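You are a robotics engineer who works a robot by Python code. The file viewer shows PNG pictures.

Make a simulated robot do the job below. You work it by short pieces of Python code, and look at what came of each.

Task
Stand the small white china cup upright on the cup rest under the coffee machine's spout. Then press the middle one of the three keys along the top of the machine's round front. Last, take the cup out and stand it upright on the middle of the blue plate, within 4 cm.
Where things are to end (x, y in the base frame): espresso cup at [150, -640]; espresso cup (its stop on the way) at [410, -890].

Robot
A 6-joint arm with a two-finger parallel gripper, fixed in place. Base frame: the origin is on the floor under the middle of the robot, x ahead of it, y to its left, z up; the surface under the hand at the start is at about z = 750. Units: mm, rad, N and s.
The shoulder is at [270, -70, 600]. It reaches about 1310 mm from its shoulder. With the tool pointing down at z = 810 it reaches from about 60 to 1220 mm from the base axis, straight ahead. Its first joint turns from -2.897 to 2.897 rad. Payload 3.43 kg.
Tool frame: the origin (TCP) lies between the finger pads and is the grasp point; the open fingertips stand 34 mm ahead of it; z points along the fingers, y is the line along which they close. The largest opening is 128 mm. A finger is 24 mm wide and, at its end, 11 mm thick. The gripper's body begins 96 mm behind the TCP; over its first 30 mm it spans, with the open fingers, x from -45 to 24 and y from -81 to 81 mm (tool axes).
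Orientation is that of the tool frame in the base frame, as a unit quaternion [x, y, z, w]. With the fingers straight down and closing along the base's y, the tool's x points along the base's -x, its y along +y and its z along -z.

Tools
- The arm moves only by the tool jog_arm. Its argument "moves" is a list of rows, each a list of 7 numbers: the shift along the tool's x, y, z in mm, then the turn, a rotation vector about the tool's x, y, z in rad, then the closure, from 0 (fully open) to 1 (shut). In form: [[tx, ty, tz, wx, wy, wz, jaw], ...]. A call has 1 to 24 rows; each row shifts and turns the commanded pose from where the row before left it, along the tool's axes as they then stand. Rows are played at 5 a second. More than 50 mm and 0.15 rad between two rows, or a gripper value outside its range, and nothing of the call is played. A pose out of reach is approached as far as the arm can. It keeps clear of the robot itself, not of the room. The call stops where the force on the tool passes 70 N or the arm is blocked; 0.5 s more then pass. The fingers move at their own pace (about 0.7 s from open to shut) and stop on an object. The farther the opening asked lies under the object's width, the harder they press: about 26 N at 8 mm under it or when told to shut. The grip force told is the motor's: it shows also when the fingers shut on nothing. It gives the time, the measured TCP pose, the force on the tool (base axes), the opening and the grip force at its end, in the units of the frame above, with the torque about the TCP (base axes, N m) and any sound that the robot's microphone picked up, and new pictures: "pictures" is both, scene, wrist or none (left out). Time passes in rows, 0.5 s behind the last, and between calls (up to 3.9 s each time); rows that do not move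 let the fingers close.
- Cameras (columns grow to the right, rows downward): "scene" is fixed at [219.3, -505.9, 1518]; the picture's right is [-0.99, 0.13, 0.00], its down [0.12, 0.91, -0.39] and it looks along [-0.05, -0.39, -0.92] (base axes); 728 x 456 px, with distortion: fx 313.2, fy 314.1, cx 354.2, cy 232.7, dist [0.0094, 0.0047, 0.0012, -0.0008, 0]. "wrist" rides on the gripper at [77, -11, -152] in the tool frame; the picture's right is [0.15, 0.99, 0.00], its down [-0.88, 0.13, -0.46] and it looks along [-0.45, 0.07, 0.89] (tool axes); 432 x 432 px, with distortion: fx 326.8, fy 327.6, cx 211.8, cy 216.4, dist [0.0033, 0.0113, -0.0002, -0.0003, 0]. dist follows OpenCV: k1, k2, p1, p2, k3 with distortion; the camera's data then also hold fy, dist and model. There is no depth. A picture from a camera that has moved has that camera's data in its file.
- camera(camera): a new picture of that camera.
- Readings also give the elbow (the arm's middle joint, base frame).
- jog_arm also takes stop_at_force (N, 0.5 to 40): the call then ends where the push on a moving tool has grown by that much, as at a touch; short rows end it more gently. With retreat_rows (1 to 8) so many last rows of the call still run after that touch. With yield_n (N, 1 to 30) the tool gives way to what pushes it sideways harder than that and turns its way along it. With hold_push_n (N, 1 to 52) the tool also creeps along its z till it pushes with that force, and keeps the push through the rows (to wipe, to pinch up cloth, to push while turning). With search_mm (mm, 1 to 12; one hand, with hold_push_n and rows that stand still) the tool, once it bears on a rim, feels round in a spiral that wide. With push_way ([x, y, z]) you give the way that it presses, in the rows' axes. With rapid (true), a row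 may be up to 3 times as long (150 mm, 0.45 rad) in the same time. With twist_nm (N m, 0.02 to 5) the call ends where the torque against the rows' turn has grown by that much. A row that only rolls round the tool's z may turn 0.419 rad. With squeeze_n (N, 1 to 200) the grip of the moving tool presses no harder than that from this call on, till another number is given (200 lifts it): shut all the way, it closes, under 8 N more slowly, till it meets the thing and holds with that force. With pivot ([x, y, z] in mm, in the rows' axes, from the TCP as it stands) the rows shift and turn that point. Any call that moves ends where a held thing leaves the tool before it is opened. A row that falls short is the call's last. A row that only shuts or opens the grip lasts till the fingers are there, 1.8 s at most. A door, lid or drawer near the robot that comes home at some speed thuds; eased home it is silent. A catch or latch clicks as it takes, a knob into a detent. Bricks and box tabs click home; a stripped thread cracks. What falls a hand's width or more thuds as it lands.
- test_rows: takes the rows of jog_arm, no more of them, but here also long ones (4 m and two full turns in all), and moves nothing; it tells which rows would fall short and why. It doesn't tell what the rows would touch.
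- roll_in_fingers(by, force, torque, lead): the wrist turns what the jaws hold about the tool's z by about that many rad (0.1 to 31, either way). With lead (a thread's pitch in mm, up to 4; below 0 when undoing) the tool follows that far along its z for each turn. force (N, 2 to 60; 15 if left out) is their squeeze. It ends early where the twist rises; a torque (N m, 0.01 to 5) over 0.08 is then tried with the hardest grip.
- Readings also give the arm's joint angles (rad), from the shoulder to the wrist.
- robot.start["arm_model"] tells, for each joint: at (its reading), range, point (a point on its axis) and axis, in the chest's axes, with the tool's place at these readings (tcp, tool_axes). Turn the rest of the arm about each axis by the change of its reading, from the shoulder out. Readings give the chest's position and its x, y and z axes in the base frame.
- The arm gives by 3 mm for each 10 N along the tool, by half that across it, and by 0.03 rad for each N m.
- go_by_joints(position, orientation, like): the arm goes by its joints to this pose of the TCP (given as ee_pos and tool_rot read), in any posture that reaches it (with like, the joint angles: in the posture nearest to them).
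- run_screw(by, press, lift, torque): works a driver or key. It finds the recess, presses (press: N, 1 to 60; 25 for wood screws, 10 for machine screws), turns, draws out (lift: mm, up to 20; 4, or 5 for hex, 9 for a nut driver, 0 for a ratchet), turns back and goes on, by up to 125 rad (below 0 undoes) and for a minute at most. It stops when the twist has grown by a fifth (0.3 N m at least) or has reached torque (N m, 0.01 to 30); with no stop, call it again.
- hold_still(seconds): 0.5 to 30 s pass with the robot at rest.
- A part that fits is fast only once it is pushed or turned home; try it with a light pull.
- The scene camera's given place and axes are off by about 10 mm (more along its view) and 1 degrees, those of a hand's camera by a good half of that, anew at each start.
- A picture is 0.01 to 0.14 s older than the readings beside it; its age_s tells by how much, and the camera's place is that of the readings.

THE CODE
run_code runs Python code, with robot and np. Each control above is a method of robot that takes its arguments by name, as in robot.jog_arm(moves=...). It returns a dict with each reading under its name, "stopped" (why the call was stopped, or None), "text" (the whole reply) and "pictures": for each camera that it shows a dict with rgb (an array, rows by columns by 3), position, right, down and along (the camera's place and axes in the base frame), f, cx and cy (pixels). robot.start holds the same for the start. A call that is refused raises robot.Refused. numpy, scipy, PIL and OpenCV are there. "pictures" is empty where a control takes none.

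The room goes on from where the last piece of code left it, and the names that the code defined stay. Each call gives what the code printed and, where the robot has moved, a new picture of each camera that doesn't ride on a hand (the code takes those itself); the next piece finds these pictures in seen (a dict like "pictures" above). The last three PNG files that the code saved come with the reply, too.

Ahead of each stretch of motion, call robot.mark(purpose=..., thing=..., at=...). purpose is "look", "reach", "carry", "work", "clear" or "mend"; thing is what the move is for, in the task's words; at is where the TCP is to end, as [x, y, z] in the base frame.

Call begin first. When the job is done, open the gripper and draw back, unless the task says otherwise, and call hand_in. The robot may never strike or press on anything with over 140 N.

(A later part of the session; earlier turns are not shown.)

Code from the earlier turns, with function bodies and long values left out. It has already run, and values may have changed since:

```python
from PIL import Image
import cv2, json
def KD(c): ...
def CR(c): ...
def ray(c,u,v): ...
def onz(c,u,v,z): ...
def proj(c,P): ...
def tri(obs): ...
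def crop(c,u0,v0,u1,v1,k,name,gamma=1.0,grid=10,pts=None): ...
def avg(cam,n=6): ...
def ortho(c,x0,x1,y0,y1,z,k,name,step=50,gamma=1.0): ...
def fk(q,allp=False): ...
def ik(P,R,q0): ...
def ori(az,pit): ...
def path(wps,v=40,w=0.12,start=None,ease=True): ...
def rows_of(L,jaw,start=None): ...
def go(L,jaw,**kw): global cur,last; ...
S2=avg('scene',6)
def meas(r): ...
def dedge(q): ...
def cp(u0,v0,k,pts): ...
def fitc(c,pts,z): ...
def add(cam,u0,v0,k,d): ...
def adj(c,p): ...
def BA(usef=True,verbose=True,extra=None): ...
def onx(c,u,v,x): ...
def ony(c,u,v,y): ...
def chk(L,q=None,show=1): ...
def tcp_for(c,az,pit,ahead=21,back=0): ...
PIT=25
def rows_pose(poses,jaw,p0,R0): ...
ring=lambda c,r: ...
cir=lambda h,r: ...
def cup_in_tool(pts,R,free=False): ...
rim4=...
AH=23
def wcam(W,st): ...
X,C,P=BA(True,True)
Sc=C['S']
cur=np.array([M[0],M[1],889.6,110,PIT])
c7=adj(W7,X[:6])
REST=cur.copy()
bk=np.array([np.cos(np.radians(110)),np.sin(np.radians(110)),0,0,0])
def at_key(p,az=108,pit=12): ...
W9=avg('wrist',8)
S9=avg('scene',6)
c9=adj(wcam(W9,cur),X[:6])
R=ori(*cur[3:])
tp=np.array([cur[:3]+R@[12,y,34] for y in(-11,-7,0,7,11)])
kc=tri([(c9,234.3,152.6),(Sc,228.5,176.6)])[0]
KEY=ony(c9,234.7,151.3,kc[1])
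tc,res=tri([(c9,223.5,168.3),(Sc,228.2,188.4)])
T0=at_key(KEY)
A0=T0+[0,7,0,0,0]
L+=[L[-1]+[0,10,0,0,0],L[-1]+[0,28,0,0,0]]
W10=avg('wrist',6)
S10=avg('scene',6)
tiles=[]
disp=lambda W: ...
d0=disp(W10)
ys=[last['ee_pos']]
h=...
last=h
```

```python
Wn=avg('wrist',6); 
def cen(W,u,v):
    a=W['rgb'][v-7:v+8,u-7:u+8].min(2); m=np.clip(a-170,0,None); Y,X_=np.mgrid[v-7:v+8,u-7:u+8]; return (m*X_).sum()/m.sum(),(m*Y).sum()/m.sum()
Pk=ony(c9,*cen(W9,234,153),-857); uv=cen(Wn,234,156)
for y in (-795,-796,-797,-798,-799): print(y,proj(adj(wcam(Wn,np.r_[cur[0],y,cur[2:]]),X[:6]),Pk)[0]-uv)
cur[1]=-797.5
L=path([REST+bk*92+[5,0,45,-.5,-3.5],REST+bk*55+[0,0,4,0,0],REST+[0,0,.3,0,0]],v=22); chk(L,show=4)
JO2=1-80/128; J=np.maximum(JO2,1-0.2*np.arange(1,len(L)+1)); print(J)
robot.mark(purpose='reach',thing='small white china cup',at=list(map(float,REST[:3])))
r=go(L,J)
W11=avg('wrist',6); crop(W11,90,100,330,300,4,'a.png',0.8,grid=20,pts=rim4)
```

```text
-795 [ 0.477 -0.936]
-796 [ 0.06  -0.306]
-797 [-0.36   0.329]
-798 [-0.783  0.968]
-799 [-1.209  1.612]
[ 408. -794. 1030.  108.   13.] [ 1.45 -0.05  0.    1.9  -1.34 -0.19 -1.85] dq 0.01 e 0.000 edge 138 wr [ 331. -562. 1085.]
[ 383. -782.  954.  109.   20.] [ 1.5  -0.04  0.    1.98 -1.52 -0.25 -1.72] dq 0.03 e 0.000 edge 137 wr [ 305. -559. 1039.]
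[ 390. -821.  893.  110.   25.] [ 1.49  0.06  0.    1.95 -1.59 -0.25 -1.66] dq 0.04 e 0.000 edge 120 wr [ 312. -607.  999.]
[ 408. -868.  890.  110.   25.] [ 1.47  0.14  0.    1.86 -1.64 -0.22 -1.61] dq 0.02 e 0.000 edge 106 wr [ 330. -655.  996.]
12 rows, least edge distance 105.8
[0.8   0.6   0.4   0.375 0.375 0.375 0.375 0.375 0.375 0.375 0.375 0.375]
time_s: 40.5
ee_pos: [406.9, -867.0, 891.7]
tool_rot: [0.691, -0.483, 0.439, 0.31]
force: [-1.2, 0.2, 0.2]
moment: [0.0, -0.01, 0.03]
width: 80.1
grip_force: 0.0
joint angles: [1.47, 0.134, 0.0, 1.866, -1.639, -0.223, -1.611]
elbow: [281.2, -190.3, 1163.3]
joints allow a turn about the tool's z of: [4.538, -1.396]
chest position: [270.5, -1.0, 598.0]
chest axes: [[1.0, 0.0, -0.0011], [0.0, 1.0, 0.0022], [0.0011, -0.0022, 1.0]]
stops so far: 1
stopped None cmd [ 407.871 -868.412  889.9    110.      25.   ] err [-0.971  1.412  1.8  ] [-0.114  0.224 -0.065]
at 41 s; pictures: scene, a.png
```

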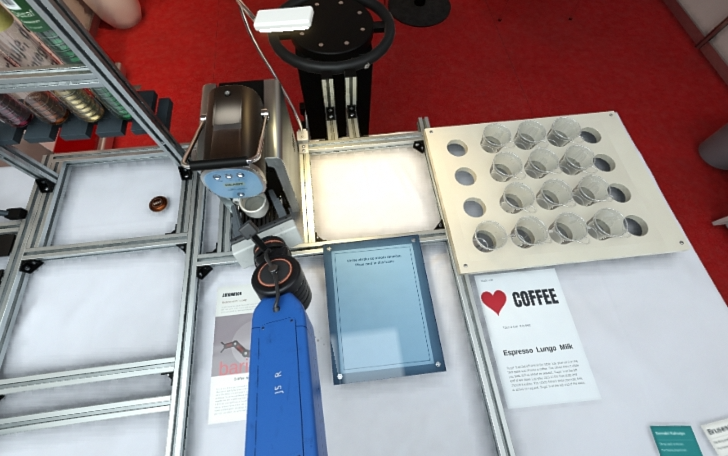

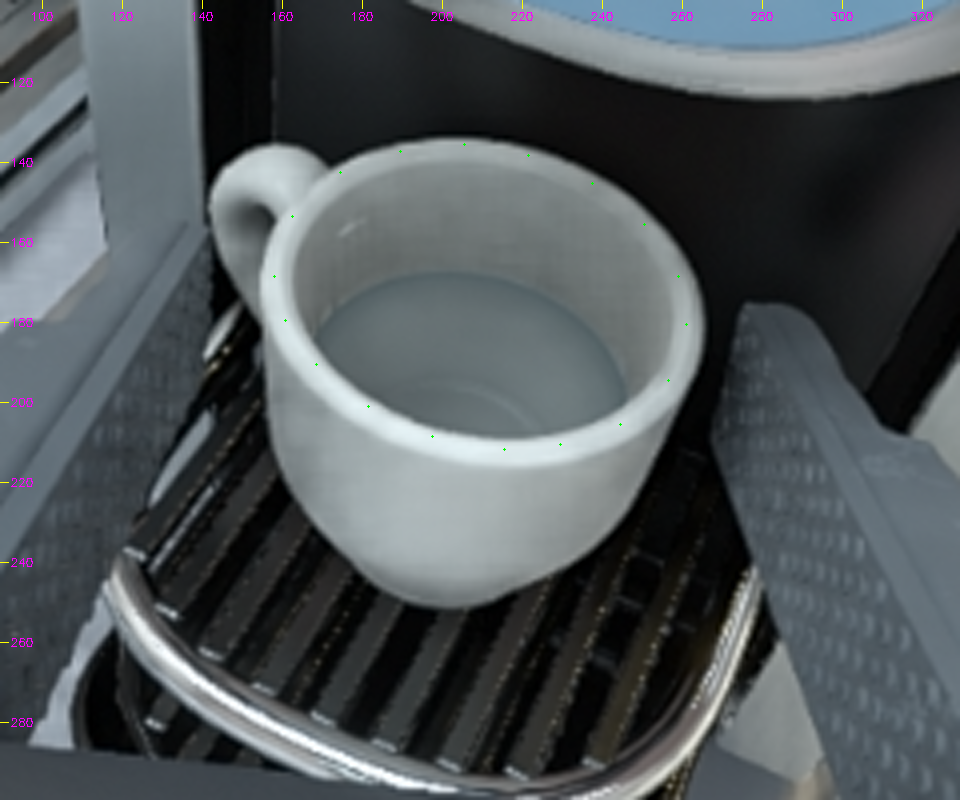

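```python
pc=np.array([onz(Sc,u,v,782) for u,v in [(328.5,248.3),(413,240.5),(437.5,364),(339,376)]]); print(pc,pc.mean(0))
for az in (100,110,120):
    PL=tcp_for([149,-642,781+41],az,PIT,ahead=AH); b2=np.array([np.cos(np.radians(az)),np.sin(np.radians(az)),0,0,0])
    chk([PL,PL+b2*45+[0,0,90,0,0]],np.array([2,-.2,0,2.3,-1.3,-.7,-2]))
PL=tcp_for([149,-642,781+41+8],110,PIT,ahead=AH)
L0=[cur+[0,0,4,0,0],cur+[-.5,1.5,10,0,0]]
L=L0+list(path([cur+bk*30+[0,0,14,0,0],cur+bk*100+[-6,0,15,0,0],PL+[45,-25,32,0,0],PL],v=22,start=L0[-1]))
chk(L,show=2); print(robot.test_rows(moves=rows_of(L,1))['text'])
```

```text
[[ 257.617 -792.334  782.   ]
 [  41.503 -789.39   782.   ]
 [  41.311 -498.481  782.   ]
 [ 257.727 -498.489  782.   ]] [ 149.54  -644.674  782.   ]
[ 145. -621.  832.  100.   25.] [ 2.04 -0.19  0.    2.35 -1.48 -0.57 -1.99] dq 0.18 e 0.000 edge 157 wr [ 106. -397.  938.]
[ 138. -577.  922.  100.   25.] [ 2.12 -0.33  0.    2.25 -1.83 -0.67 -1.6 ] dq 0.38 e 0.000 edge 171 wr [  98. -353. 1028.]
2 rows, least edge distance 156.6
[ 142. -622.  832.  110.   25.] [ 2.12 -0.14  0.    2.3  -1.62 -0.79 -1.99] dq 0.32 e 0.000 edge 149 wr [  64. -409.  938.]
[ 126. -580.  922.  110.   25.] [ 2.21 -0.25  0.    2.2  -1.84 -0.91 -1.72] dq 0.27 e 0.000 edge 162 wr [  49. -366. 1028.]
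2 rows, least edge distance 149.4
[ 139. -624.  832.  120.   25.] [ 2.17 -0.07  0.    2.24 -1.73 -0.98 -2.02] dq 0.43 e 0.000 edge 141 wr [  25. -427.  938.]
[ 116. -585.  922.  120.   25.] [ 2.27 -0.17  0.    2.13 -1.88 -1.11 -1.81] dq 0.21 e 0.000 edge 152 wr [   2. -388. 1028.]
2 rows, least edge distance 141.3
[ 408. -868.  894.  110.   25.] [ 1.47  0.14  0.    1.85 -1.67 -0.23 -1.57] dq 0.04 e 0.000 edge 106 wr [ 330. -655. 1000.]
[ 404. -857.  902.  110.   25.] [ 1.47  0.12  0.    1.87 -1.72 -0.23 -1.53] dq 0.02 e 0.000 edge 110 wr [ 326. -643. 1008.]
[ 389. -817.  904.  110.   25.] [ 1.49  0.05  0.    1.95 -1.68 -0.25 -1.57] dq 0.04 e 0.000 edge 122 wr [ 311. -603. 1010.]
[ 370. -778.  905.  110.   25.] [ 1.53 -0.02  0.    2.02 -1.66 -0.28 -1.61] dq 0.04 e 0.000 edge 133 wr [ 292. -564. 1011.]
[ 342. -746.  904.  110.   25.] [ 1.58 -0.08  0.    2.08 -1.66 -0.33 -1.64] dq 0.03 e 0.000 edge 142 wr [ 264. -532. 1010.]
[ 308. -719.  899.  110.   25.] [ 1.66 -0.12  0.    2.13 -1.65 -0.4  -1.68] dq 0.04 e 0.000 edge 148 wr [ 230. -505. 1005.]
[ 272. -696.  893.  110.   25.] [ 1.75 -0.15  0.    2.17 -1.65 -0.48 -1.72] dq 0.05 e 0.000 edge 152 wr [ 194. -482.  999.]
[ 235. -675.  885.  110.   25.] [ 1.85 -0.16  0.    2.2  -1.66 -0.57 -1.77] dq 0.05 e 0.000 edge 154 wr [ 158. -461.  991.]
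[ 199. -654.  876.  110.   25.] [ 1.95 -0.17  0.    2.23 -1.66 -0.65 -1.82] dq 0.05 e 0.000 edge 154 wr [ 121. -441.  982.]
[ 165. -635.  859.  110.   25.] [ 2.05 -0.16  0.    2.26 -1.66 -0.74 -1.89] dq 0.05 e 0.000 edge 153 wr [  87. -421.  965.]
[ 142. -622.  840.  110.   25.] [ 2.12 -0.14  0.    2.29 -1.64 -0.79 -1.96] dq 0.02 e 0.000 edge 150 wr [  64. -409.  946.]
21 rows, least edge distance 106.2
every row is in reach
at 41 s; pictures: scene
```

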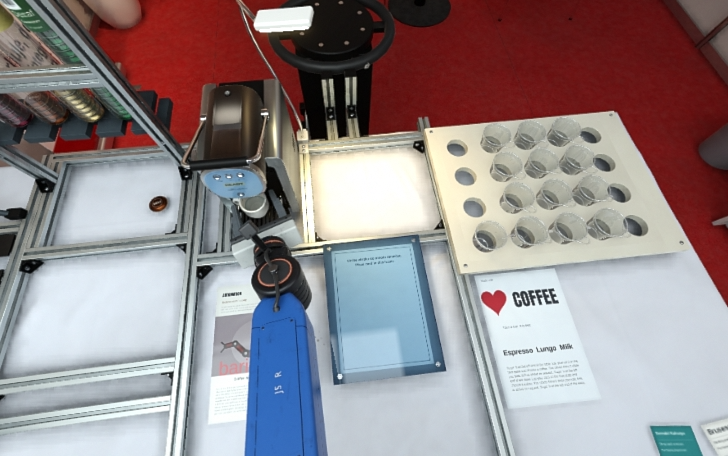

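```python
last=robot.jog_arm(moves=[[0,0,0,0,0,0,1.0]],squeeze_n=24); print(last['width'],last['grip_force'],last['force'])
assert 57<last['width']<62
robot.mark(purpose='carry',thing='small white china cup',at=[float(PL[0]),float(PL[1]),831])
L=L[:-1]+[L[-1]+(L[-2]-L[-1])*0.2,L[-1]]
r=go(L,1.0)
W12=avg('wrist',6); S12=avg('scene',6); crop(W12,0,0,432,432,2,'w.png',0.9,grid=50,pts=rim4)
```

```text
59.5 25.6 [0.6, 0.9, 0.5]
time_s: 47.6
ee_pos: [140.3, -619.8, 839.4]
tool_rot: [0.691, -0.484, 0.44, 0.308]
force: [-0.9, 0.2, -1.6]
moment: [0.02, 0.02, 0.0]
width: 59.5
grip_force: 25.6
joint angles: [2.126, -0.15, 0.0, 2.29, -1.642, -0.794, -1.958]
elbow: [289.9, -37.3, 1171.5]
joints allow a turn about the tool's z of: [4.887, -1.047]
chest position: [270.4, -0.5, 598.0]
chest axes: [[1.0, 0.0, -0.001], [0.0, 1.0, 0.0014], [0.001, -0.0014, 1.0]]
stops so far: 1
stopped None cmd [ 141.871 -622.412  839.72   110.      25.   ] err [-1.571  2.612 -0.32 ] [ 0.039 -0.002 -0.008]
at 48 s; pictures: scene, w.png
```

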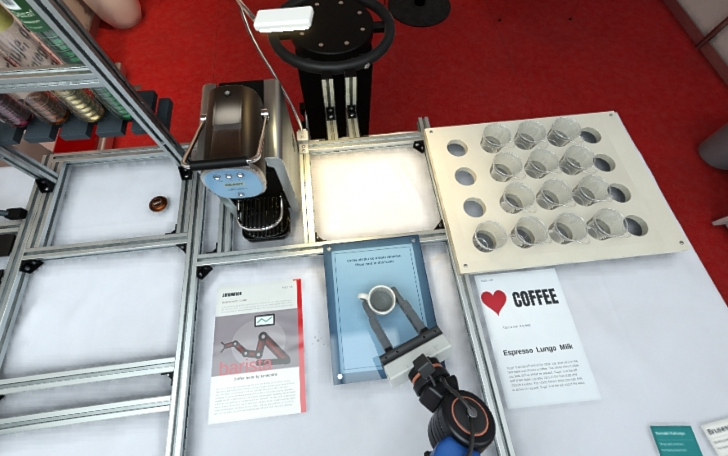

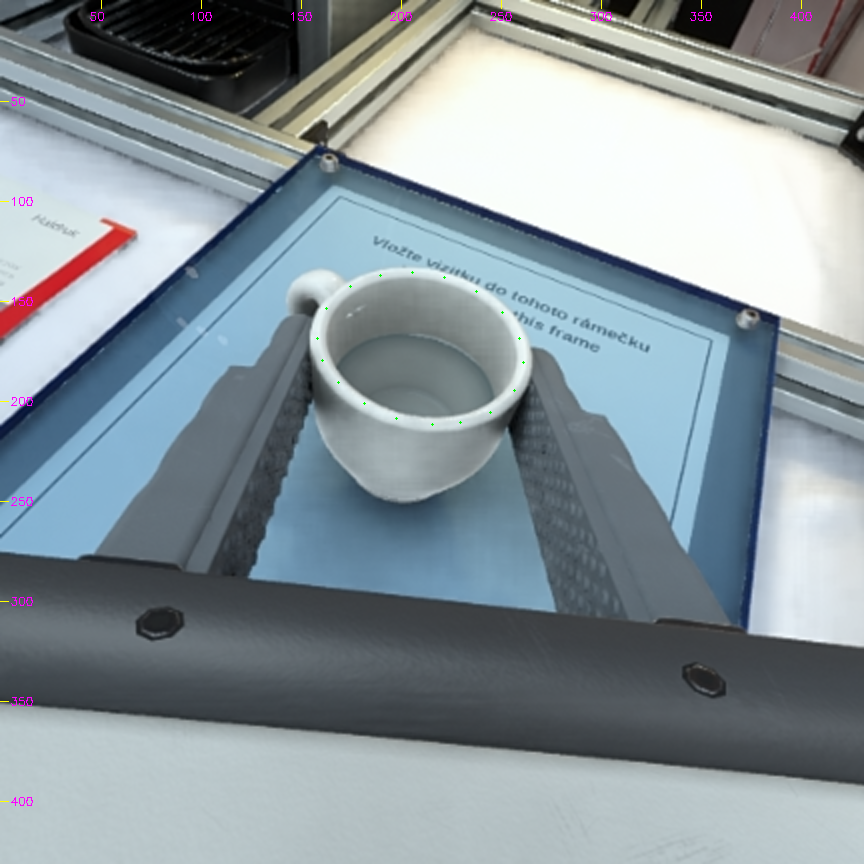

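```python
c12=adj(W12,X[:6]); print(tri([(c12,164.5,80),(Sc,328.5,248.3)]),tri([(c12,374.5,157.5),(Sc,413,240.5)]))
L=[cur+[0,0,-1.2*(i+1),0,0] for i in range(13)]
r=go(L,1.0,stop_at_force=3.0)
W13=avg('wrist',4); crop(W13,90,100,330,300,4,'a.png',0.9,grid=20,pts=rim4)
```

```text
(array([ 257.241, -790.227,  787.839]), [array([-0.1,  0. ]), array([ 0., -0.])]) (array([  43.47 , -785.27 ,  793.084]), [array([-0.8, -0.2]), array([0.3, 0. ])])
time_s: 49.3
ee_pos: [140.2, -621.2, 835.1]
tool_rot: [0.691, -0.484, 0.44, 0.308]
force: [0.4, -0.4, -1.0]
moment: [0.03, -0.01, -0.01]
width: 59.5
grip_force: 25.7
joint angles: [2.124, -0.145, 0.0, 2.295, -1.632, -0.792, -1.972]
elbow: [291.0, -38.9, 1174.8]
joints allow a turn about the tool's z of: [4.887, -1.047]
chest position: [270.4, -0.5, 598.0]
chest axes: [[1.0, 0.0, -0.001], [0.0, 1.0, 0.0013], [0.001, -0.0013, 1.0]]
stops so far: 1
stopped in row 6: the force on the tool changed by as much as was asked; the commanded pose now lies on the row's line, as far along as the tool got
stopped stopped in row 6: the force on the tool changed by as much as was asked; the commanded pose now lies on the row's line, as far along as the tool got cmd [ 141.871 -622.412  824.12   110.      25.   ] err [-1.671  1.212 10.98 ] [ 0.039 -0.002 -0.008]
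at 49 s; pictures: scene, a.png
```

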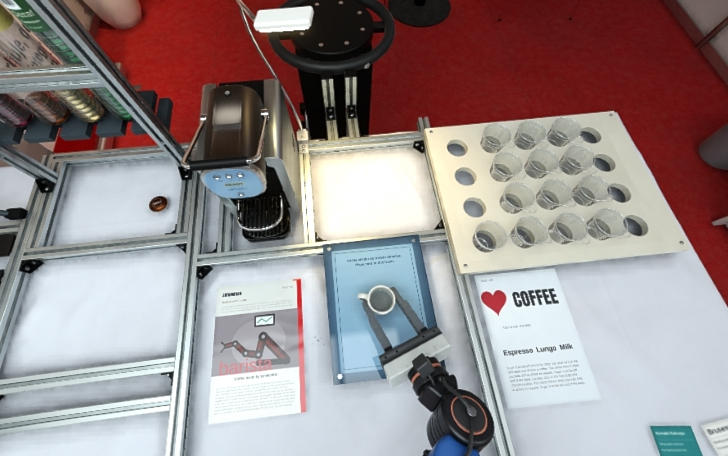

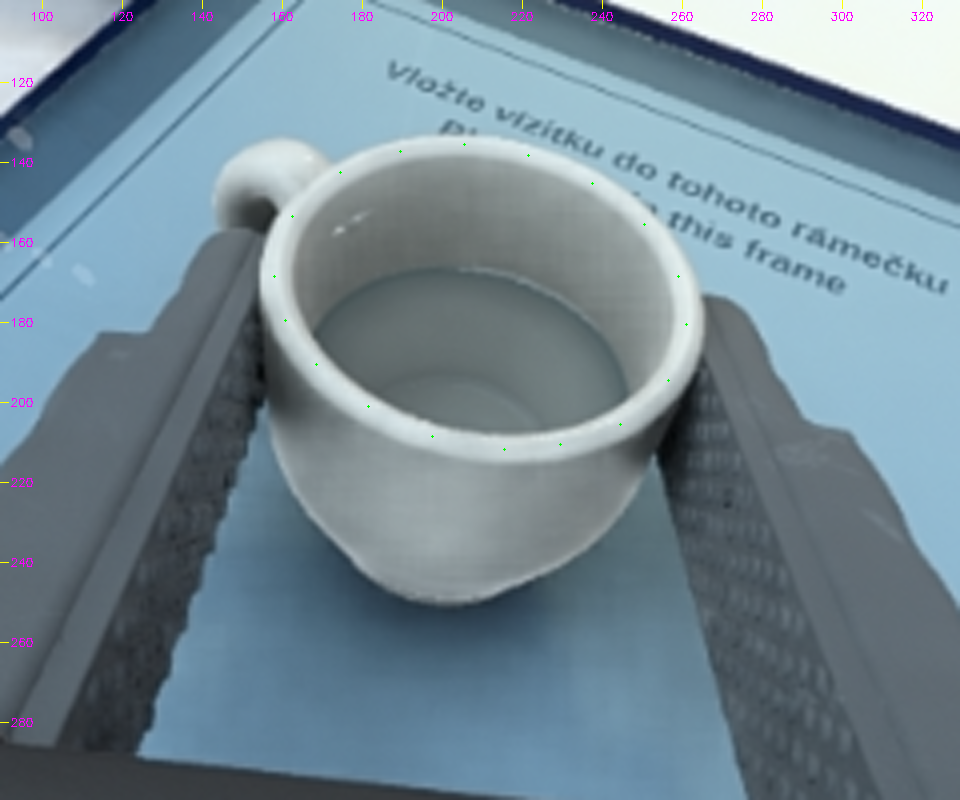

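```python
cur[2]=835.0
E=cur+bk*55+[0,0,100,4,3]
robot.mark(purpose='clear',thing='small white china cup',at=list(map(float,E[:3])))
last=robot.jog_arm(moves=[[0,0,0,0,0,0,1-84/128]]); print(last['width'],last['force'],last.get('heard'))
assert last['width']>78
L=path([cur+bk*28+[0,0,22,0,0],E],v=24); chk(L,show=3)
r=go(L,np.maximum(0,0.34-0.1*np.arange(1,len(L)+1)))
W14=avg('wrist',6); S14=avg('scene',8); c14=adj(W14,X[:6])
crop(W14,0,0,432,432,2,'w.png',0.9,grid=50,pts=proj(c14,ring([150,-640,841.5],28.4)))
crop(S14,315,225,455,395,6,'a.png',1.0,grid=20,pts=proj(Sc,ring([150,-640,841.5],28.4)))
d=np.abs(S14['rgb']-S2['rgb']).max(2); Image.fromarray(np.clip(d*4,0,255).astype(np.uint8)).resize((1092,684)).save('b.png')
```

```text
83.7 [-0.5, -0.1, 0.3] None
[ 138. -613.  841.  110.   25.] [ 2.14 -0.16  0.    2.3  -1.65 -0.81 -1.96] dq 0.02 e 0.000 edge 152 wr [  61. -399.  947.]
[ 125. -576.  900.  112.   26.] [ 2.23 -0.23  0.    2.22 -1.85 -0.93 -1.77] dq 0.08 e 0.000 edge 160 wr [  42. -367. 1011.]
[ 123. -571.  935.  114.   28.] [ 2.24 -0.24  0.    2.14 -1.95 -1.   -1.66] dq 0.03 e 0.000 edge 161 wr [  33. -368. 1053.]
6 rows, least edge distance 151.8
time_s: 51.7
ee_pos: [122.9, -568.9, 935.7]
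tool_rot: [0.718, -0.469, 0.43, 0.282]
force: [-0.1, 0.3, -0.8]
moment: [0.0, 0.0, 0.02]
width: 128.1
grip_force: 0.1
joint angles: [2.248, -0.251, 0.0, 2.14, -1.958, -1.007, -1.655]
elbow: [332.8, 5.4, 1164.3]
joints allow a turn about the tool's z of: [4.538, -1.222]
chest position: [271.4, -0.3, 598.5]
chest axes: [[1.0, 0.0, -0.001], [0.0, 1.0, 0.0011], [0.001, -0.0011, 1.0]]
stops so far: 1
stopped None cmd [ 123.059 -570.729  935.     114.      28.   ] err [-0.159  1.829  0.7  ] [ 0.06   0.127 -0.361]
at 52 s; pictures: scene, w.png, a.png, b.png
```

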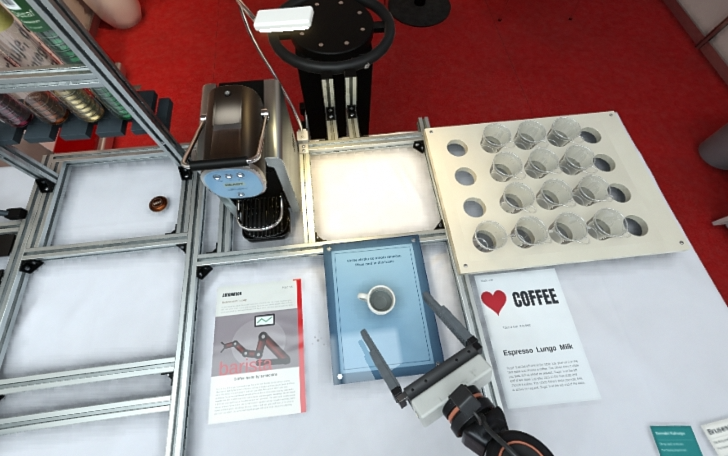

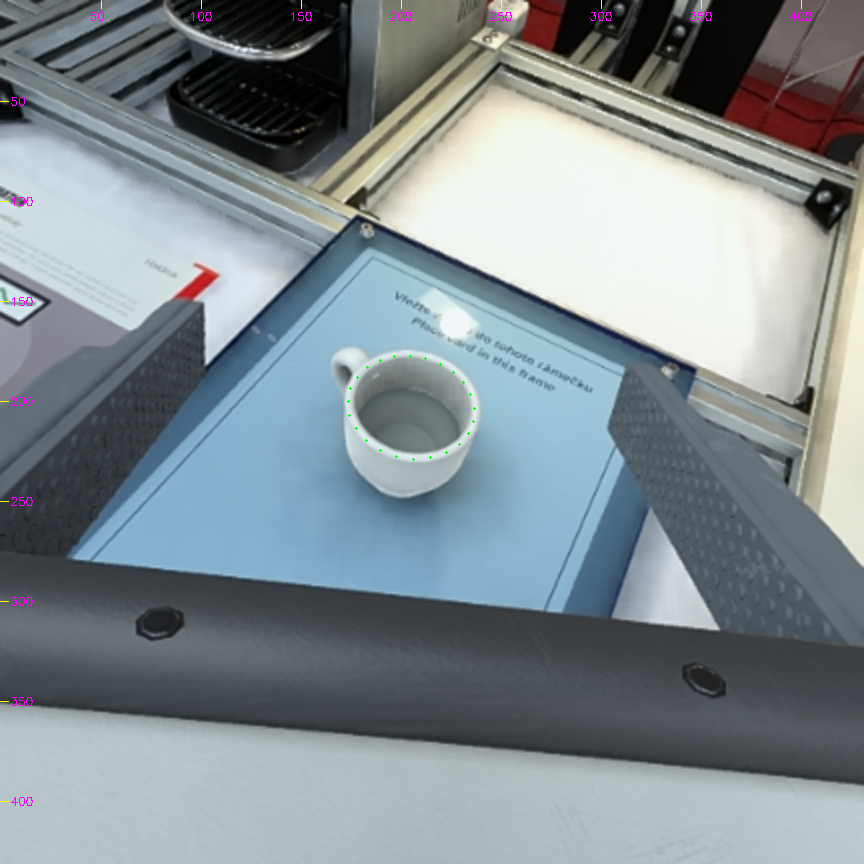

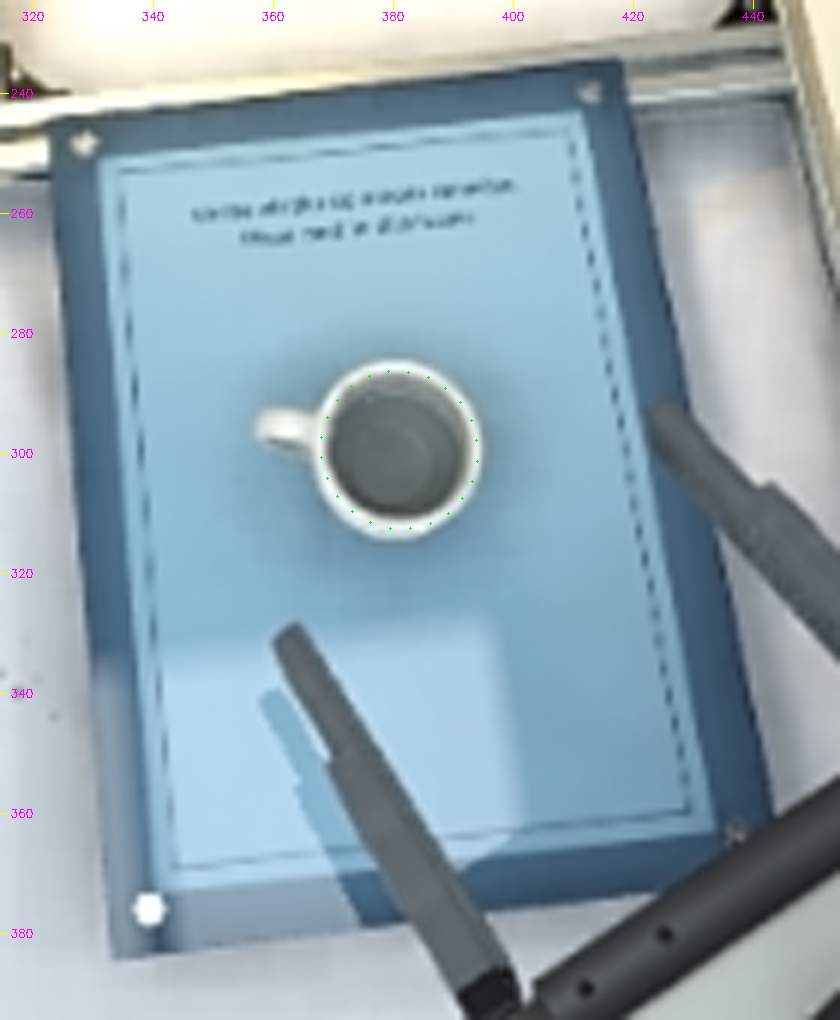

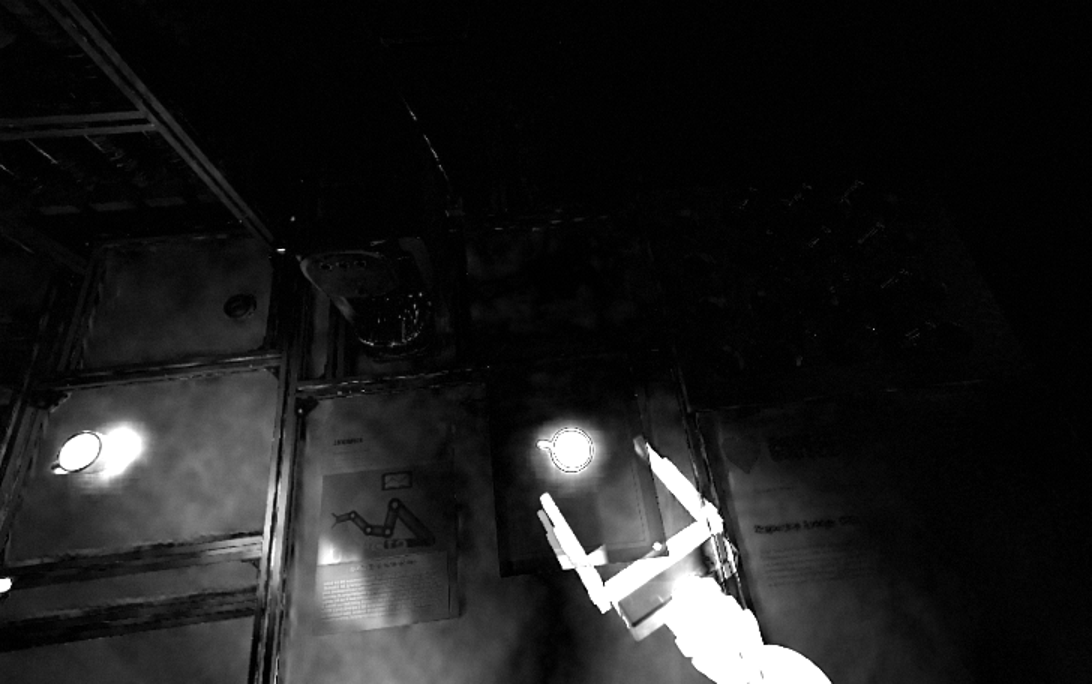

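Request:
hand_in()

```text
Handed in.
```

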